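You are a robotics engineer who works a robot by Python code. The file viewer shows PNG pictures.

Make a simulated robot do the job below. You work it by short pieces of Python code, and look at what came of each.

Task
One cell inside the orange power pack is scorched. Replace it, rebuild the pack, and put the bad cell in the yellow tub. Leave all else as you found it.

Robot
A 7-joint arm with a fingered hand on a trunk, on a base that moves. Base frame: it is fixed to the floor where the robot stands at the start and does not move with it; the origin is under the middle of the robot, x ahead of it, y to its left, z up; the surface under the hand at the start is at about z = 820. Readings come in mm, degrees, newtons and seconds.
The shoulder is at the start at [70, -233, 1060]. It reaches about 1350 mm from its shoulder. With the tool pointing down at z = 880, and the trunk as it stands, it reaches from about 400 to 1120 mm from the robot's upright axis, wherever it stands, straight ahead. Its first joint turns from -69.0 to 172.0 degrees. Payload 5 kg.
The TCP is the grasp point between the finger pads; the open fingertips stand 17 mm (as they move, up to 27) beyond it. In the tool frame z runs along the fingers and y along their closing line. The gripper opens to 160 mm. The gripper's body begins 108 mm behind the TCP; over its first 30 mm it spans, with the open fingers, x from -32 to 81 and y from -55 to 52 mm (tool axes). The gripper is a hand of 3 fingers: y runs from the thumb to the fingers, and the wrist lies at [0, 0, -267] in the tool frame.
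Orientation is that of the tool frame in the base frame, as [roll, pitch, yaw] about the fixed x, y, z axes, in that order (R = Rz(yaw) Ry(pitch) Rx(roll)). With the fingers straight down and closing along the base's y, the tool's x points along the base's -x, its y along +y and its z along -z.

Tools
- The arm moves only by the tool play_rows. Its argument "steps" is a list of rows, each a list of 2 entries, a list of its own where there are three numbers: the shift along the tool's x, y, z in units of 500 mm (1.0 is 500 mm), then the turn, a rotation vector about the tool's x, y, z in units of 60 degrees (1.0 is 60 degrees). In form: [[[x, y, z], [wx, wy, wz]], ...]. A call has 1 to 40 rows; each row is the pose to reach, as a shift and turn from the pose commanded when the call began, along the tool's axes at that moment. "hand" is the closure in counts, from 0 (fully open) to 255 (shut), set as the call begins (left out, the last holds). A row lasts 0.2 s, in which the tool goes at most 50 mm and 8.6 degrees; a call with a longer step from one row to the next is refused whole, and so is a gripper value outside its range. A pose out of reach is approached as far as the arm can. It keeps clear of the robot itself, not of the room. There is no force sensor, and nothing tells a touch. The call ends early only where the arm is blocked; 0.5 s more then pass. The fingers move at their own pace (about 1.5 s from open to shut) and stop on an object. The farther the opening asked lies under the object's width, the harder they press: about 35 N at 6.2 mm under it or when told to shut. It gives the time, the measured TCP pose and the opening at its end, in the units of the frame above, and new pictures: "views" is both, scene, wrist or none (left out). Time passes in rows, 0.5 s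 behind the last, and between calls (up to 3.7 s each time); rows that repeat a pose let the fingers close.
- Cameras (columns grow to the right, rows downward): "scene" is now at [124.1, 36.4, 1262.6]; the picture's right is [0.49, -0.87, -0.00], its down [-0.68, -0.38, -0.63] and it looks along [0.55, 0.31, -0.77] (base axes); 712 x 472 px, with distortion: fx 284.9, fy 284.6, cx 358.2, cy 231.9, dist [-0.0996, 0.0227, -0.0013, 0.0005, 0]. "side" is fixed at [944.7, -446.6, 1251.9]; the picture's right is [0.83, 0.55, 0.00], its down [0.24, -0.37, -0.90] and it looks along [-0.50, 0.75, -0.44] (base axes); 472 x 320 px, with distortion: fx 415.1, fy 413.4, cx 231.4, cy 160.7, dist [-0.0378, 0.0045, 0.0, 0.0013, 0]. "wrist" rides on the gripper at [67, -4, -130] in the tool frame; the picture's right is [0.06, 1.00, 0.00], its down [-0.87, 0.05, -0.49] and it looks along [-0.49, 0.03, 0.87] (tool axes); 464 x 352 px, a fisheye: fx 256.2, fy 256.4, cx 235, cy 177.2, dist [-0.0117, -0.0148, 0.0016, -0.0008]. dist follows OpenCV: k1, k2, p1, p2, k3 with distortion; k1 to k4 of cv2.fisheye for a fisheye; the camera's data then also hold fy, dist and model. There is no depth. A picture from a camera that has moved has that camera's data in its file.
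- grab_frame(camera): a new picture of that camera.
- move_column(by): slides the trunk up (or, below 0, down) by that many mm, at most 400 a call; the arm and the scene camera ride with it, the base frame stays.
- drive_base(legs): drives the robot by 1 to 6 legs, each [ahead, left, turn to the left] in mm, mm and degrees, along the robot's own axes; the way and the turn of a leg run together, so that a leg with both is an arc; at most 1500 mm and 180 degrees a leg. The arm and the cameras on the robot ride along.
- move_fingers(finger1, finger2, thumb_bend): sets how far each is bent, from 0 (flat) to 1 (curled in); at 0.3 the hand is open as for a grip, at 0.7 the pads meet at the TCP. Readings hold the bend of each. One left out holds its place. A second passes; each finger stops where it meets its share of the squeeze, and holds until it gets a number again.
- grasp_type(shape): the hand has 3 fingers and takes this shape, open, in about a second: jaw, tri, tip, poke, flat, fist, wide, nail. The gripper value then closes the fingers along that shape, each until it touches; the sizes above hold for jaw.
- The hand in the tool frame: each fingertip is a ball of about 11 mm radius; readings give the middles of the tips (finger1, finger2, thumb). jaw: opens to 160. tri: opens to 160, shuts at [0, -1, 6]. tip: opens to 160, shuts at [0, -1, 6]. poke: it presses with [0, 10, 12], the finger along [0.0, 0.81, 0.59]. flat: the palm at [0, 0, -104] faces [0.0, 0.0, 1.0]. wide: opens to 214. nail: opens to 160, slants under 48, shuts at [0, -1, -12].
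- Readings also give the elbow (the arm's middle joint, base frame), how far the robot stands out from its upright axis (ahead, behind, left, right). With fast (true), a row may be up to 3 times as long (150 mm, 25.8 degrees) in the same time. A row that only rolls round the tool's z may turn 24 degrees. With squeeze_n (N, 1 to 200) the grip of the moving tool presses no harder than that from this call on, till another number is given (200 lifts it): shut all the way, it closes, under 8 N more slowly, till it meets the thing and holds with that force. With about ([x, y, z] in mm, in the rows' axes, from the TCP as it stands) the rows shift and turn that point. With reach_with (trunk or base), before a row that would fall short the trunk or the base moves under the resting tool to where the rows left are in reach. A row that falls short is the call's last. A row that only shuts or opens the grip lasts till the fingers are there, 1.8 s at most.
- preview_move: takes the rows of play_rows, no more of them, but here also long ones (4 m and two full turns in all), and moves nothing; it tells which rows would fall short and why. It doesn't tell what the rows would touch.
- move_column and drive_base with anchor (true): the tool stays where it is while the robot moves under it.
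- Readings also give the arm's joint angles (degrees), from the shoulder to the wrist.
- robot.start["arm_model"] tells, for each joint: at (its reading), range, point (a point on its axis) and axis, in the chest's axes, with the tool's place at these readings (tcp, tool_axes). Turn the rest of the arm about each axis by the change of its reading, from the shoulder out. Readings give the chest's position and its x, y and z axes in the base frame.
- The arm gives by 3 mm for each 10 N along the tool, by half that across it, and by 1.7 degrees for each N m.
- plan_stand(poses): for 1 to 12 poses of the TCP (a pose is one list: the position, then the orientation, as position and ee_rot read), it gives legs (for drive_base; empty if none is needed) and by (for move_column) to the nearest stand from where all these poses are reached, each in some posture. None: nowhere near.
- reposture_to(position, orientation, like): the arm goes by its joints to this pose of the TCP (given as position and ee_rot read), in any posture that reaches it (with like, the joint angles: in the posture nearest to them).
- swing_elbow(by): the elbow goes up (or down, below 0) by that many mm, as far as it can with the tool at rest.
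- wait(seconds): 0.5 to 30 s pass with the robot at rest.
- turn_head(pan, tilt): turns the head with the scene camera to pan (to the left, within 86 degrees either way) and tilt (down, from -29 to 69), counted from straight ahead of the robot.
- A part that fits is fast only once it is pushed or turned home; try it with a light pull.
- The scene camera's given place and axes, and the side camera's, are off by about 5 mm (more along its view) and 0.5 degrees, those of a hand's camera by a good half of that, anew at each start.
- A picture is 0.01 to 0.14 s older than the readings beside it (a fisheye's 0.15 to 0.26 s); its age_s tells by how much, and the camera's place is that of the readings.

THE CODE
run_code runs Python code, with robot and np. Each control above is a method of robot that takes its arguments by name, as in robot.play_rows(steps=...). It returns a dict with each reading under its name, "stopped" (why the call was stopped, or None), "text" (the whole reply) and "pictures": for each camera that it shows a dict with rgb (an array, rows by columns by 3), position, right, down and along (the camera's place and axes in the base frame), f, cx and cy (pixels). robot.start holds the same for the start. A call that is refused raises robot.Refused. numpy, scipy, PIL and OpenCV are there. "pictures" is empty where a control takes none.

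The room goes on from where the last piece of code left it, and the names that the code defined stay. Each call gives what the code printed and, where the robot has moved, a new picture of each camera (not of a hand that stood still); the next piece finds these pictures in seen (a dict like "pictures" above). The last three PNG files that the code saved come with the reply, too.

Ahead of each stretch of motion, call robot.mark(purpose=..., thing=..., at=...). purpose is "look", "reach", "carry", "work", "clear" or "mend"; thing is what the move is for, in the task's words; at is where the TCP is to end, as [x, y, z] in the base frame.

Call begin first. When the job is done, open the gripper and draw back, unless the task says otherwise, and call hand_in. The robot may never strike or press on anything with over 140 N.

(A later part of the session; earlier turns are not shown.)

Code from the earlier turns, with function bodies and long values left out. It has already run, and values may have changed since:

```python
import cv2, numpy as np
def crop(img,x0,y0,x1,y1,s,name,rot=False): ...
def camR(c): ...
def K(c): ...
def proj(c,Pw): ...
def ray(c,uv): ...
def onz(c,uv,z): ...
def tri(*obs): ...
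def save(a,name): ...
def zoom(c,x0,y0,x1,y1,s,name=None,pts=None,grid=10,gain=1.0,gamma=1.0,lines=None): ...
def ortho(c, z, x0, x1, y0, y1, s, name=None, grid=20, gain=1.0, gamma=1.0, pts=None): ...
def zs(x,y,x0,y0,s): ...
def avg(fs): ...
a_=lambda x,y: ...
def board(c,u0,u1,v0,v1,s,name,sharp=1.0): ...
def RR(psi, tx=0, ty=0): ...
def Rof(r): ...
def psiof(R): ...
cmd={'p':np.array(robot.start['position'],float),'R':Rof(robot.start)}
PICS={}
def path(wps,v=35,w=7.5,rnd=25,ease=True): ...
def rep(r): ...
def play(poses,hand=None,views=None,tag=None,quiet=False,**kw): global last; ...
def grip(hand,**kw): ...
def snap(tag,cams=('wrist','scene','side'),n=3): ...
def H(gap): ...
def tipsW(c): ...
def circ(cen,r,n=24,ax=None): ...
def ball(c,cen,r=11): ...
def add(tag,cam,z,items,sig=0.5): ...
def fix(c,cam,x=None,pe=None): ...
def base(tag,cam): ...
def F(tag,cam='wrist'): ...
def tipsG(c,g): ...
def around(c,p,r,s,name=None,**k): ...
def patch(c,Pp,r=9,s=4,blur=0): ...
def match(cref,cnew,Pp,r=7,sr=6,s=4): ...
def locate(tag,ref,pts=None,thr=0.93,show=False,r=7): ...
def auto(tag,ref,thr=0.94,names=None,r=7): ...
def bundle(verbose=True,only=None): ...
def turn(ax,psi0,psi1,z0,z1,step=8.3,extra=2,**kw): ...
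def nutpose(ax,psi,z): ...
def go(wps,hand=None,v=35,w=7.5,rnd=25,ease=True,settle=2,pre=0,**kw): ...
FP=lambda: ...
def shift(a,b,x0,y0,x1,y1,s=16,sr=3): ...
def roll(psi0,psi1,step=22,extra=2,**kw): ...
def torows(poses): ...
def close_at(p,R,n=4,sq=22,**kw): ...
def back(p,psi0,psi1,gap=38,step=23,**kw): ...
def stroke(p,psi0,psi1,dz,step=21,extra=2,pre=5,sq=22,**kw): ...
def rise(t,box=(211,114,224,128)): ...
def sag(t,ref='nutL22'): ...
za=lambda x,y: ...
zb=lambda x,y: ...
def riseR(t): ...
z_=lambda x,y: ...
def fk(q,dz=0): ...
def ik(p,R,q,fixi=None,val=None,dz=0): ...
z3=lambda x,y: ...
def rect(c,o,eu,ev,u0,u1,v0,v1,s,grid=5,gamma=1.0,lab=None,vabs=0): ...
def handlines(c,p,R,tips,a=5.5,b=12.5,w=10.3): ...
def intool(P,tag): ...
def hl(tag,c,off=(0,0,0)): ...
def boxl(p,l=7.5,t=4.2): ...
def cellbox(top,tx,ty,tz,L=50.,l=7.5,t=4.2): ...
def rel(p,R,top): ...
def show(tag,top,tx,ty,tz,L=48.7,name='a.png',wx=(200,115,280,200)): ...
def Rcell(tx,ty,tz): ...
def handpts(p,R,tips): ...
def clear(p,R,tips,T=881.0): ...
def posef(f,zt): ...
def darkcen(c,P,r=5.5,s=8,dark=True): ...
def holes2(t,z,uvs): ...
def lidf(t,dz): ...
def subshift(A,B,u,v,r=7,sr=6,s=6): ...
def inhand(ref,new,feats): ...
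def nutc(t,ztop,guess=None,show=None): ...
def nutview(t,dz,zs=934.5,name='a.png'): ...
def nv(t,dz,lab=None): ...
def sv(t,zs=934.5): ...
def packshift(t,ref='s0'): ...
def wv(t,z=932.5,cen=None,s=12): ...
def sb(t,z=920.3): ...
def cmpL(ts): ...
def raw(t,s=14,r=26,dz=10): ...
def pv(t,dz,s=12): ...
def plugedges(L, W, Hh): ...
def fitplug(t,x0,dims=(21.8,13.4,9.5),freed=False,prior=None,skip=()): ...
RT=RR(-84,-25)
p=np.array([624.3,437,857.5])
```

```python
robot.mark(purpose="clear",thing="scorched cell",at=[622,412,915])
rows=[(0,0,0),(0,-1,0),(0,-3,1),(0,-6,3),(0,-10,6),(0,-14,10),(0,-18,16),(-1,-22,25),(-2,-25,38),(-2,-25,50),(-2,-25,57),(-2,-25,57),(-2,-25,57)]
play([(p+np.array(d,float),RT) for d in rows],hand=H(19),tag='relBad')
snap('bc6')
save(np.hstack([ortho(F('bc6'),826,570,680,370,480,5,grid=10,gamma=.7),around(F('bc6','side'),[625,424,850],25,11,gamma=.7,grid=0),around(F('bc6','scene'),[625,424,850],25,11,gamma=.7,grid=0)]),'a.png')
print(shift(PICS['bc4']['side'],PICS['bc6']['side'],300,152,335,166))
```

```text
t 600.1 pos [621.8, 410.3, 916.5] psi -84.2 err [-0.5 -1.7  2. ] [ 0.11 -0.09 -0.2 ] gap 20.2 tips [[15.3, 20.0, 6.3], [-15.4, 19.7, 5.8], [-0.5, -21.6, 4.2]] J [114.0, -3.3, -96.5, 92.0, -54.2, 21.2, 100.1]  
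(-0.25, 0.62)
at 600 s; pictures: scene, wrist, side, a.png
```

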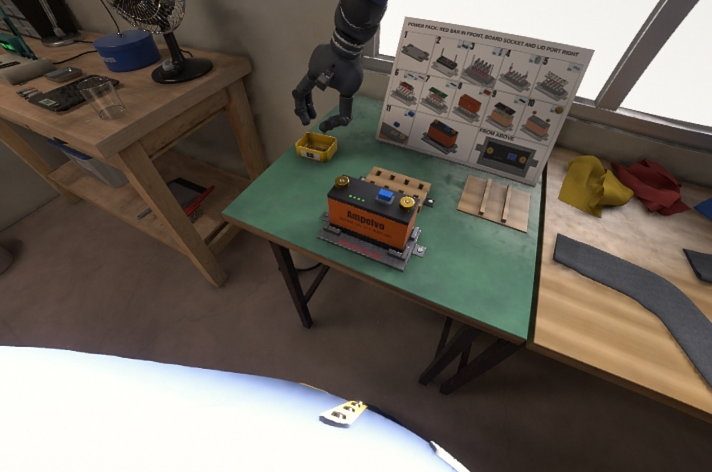

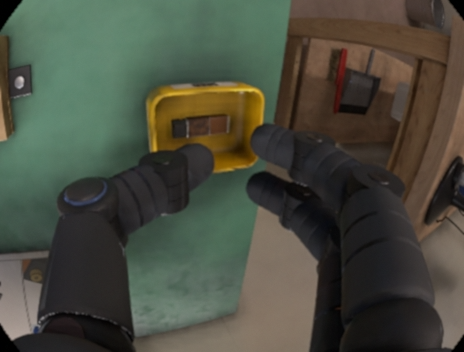

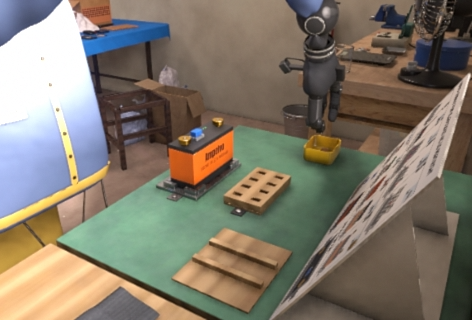

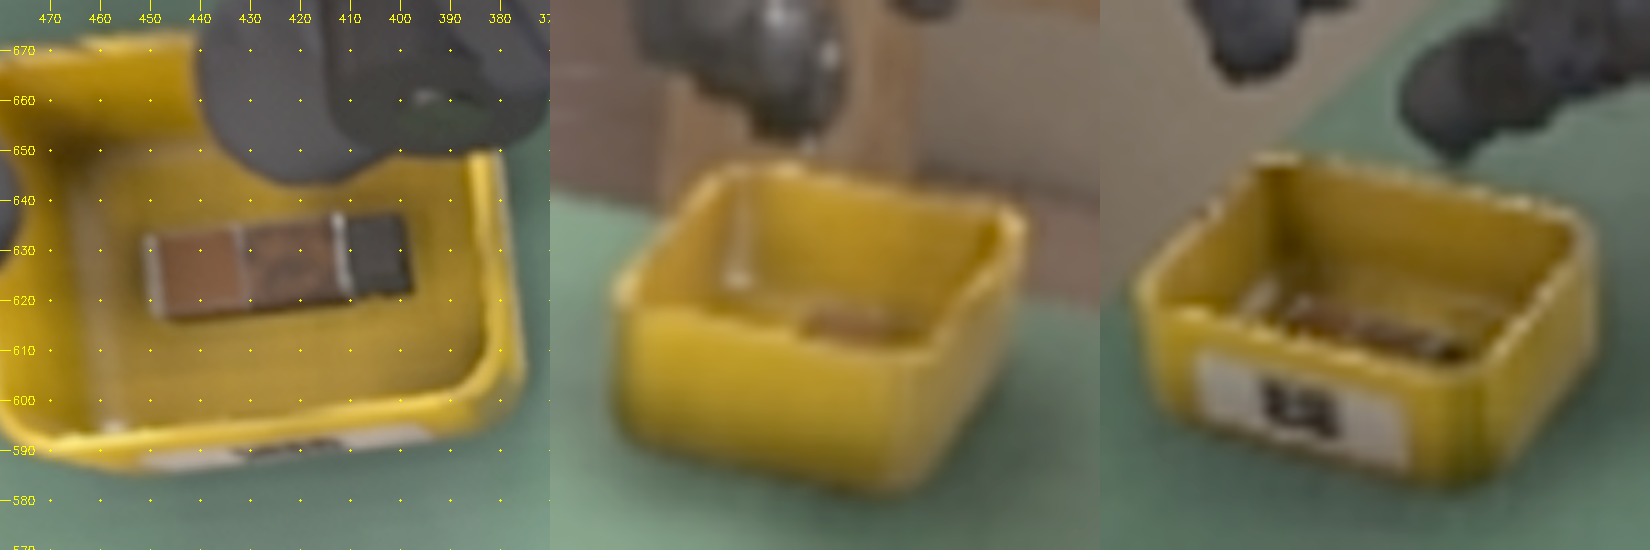

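```python
robot.mark(purpose="clear",thing="yellow tub",at=[520,300,1060])
wp=[((610,385,975),RR(-80,-18)),((520,300,1060),RR(-60))]
go(wp,hand=0,v=28,w=6,settle=2,squeeze_n=200,tag='final')
snap('end')
first=list(PICS.keys())[0]; print(first)
A=PICS[first]['side']; B=PICS['end']['side']
for n,b in dict(pack=(186,152,202,168),tub=(300,140,342,166),rack=(222,185,292,218),rest=(172,230,292,310),board=(380,120,450,220)).items(): print(n,shift(A,B,*b))
save(np.hstack([cv2.resize(c['rgb'][90:320,130:370],None,fx=3,fy=3,interpolation=cv2.INTER_CUBIC) for c in (A,B)]),'a.png')
save(np.hstack([cv2.resize(PICS[t]['scene']['rgb'][110:290,280:550],None,fx=3,fy=3,interpolation=cv2.INTER_CUBIC) for t in (first,'end')]),'b.png')
```

```text
t 602.8 pos [518.6, 298.7, 1061.8] psi -60.1 err [-1.4 -1.3  1.8] [ 0.22  0.01 -0.1 ] gap 159.8 tips [[14.9, 90.7, 5.8], [-15.3, 90.6, 6.5], [-0.2, -91.0, 4.6]] J [138.1, -6.2, -97.4, 95.5, -70.0, 45.9, 77.0]  
start
pack (0.31, 0.0)
tub (-0.25, 0.75)
rack (0.06, 0.06)
rest (0.06, 0.06)
board (0.12, 0.0)
at 603 s; pictures: scene, wrist, side, a.png, b.png
```

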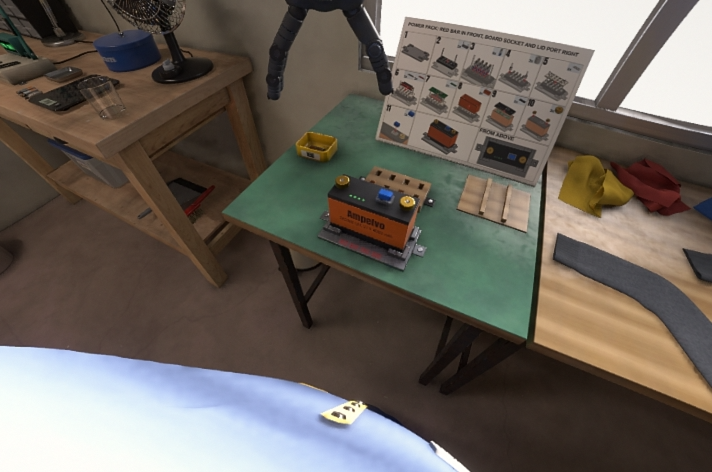

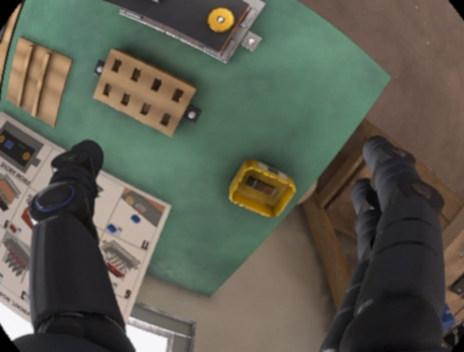

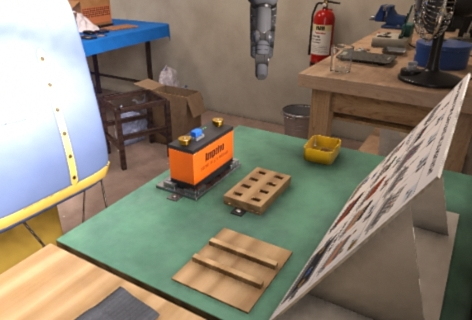

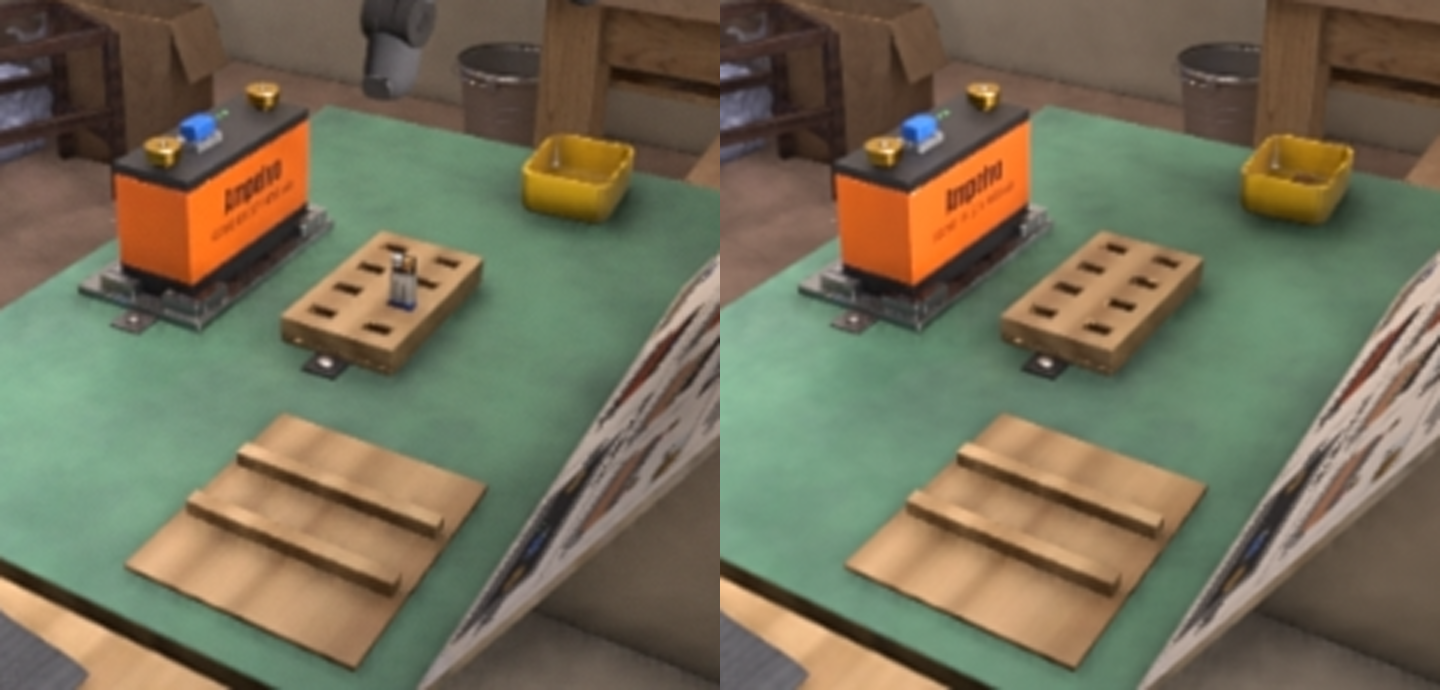

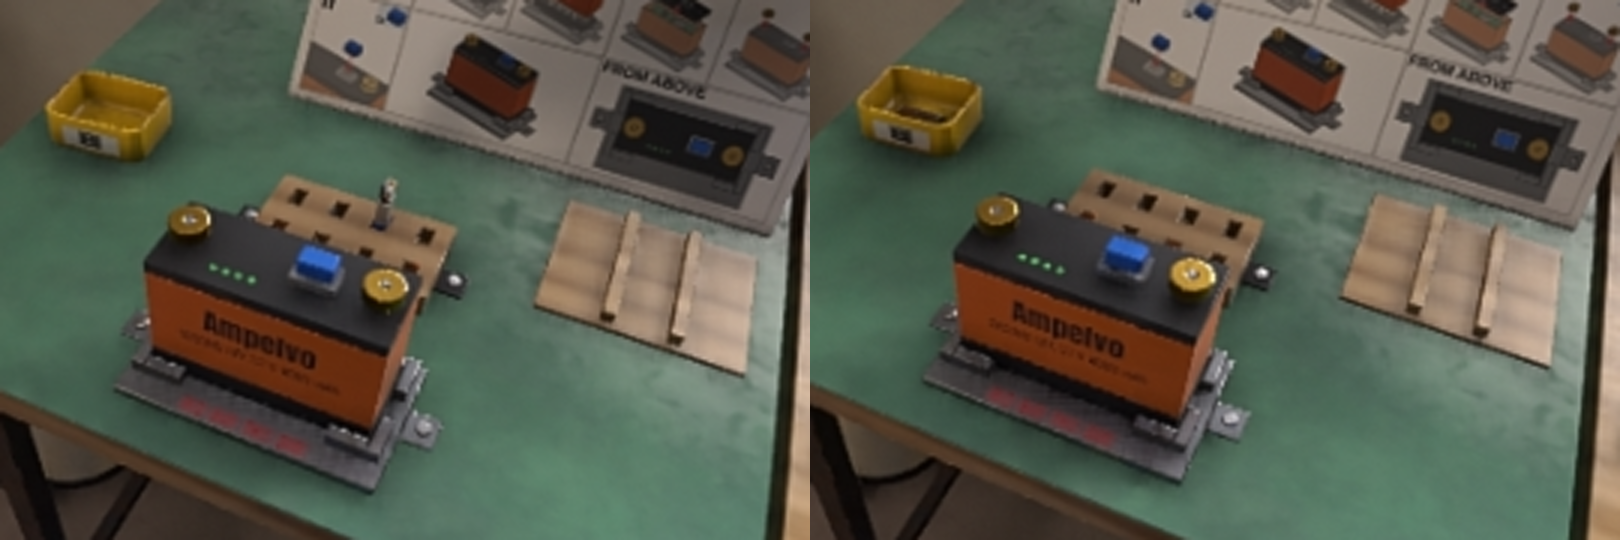

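Request:
hand_in()

```text
Handed in.
```

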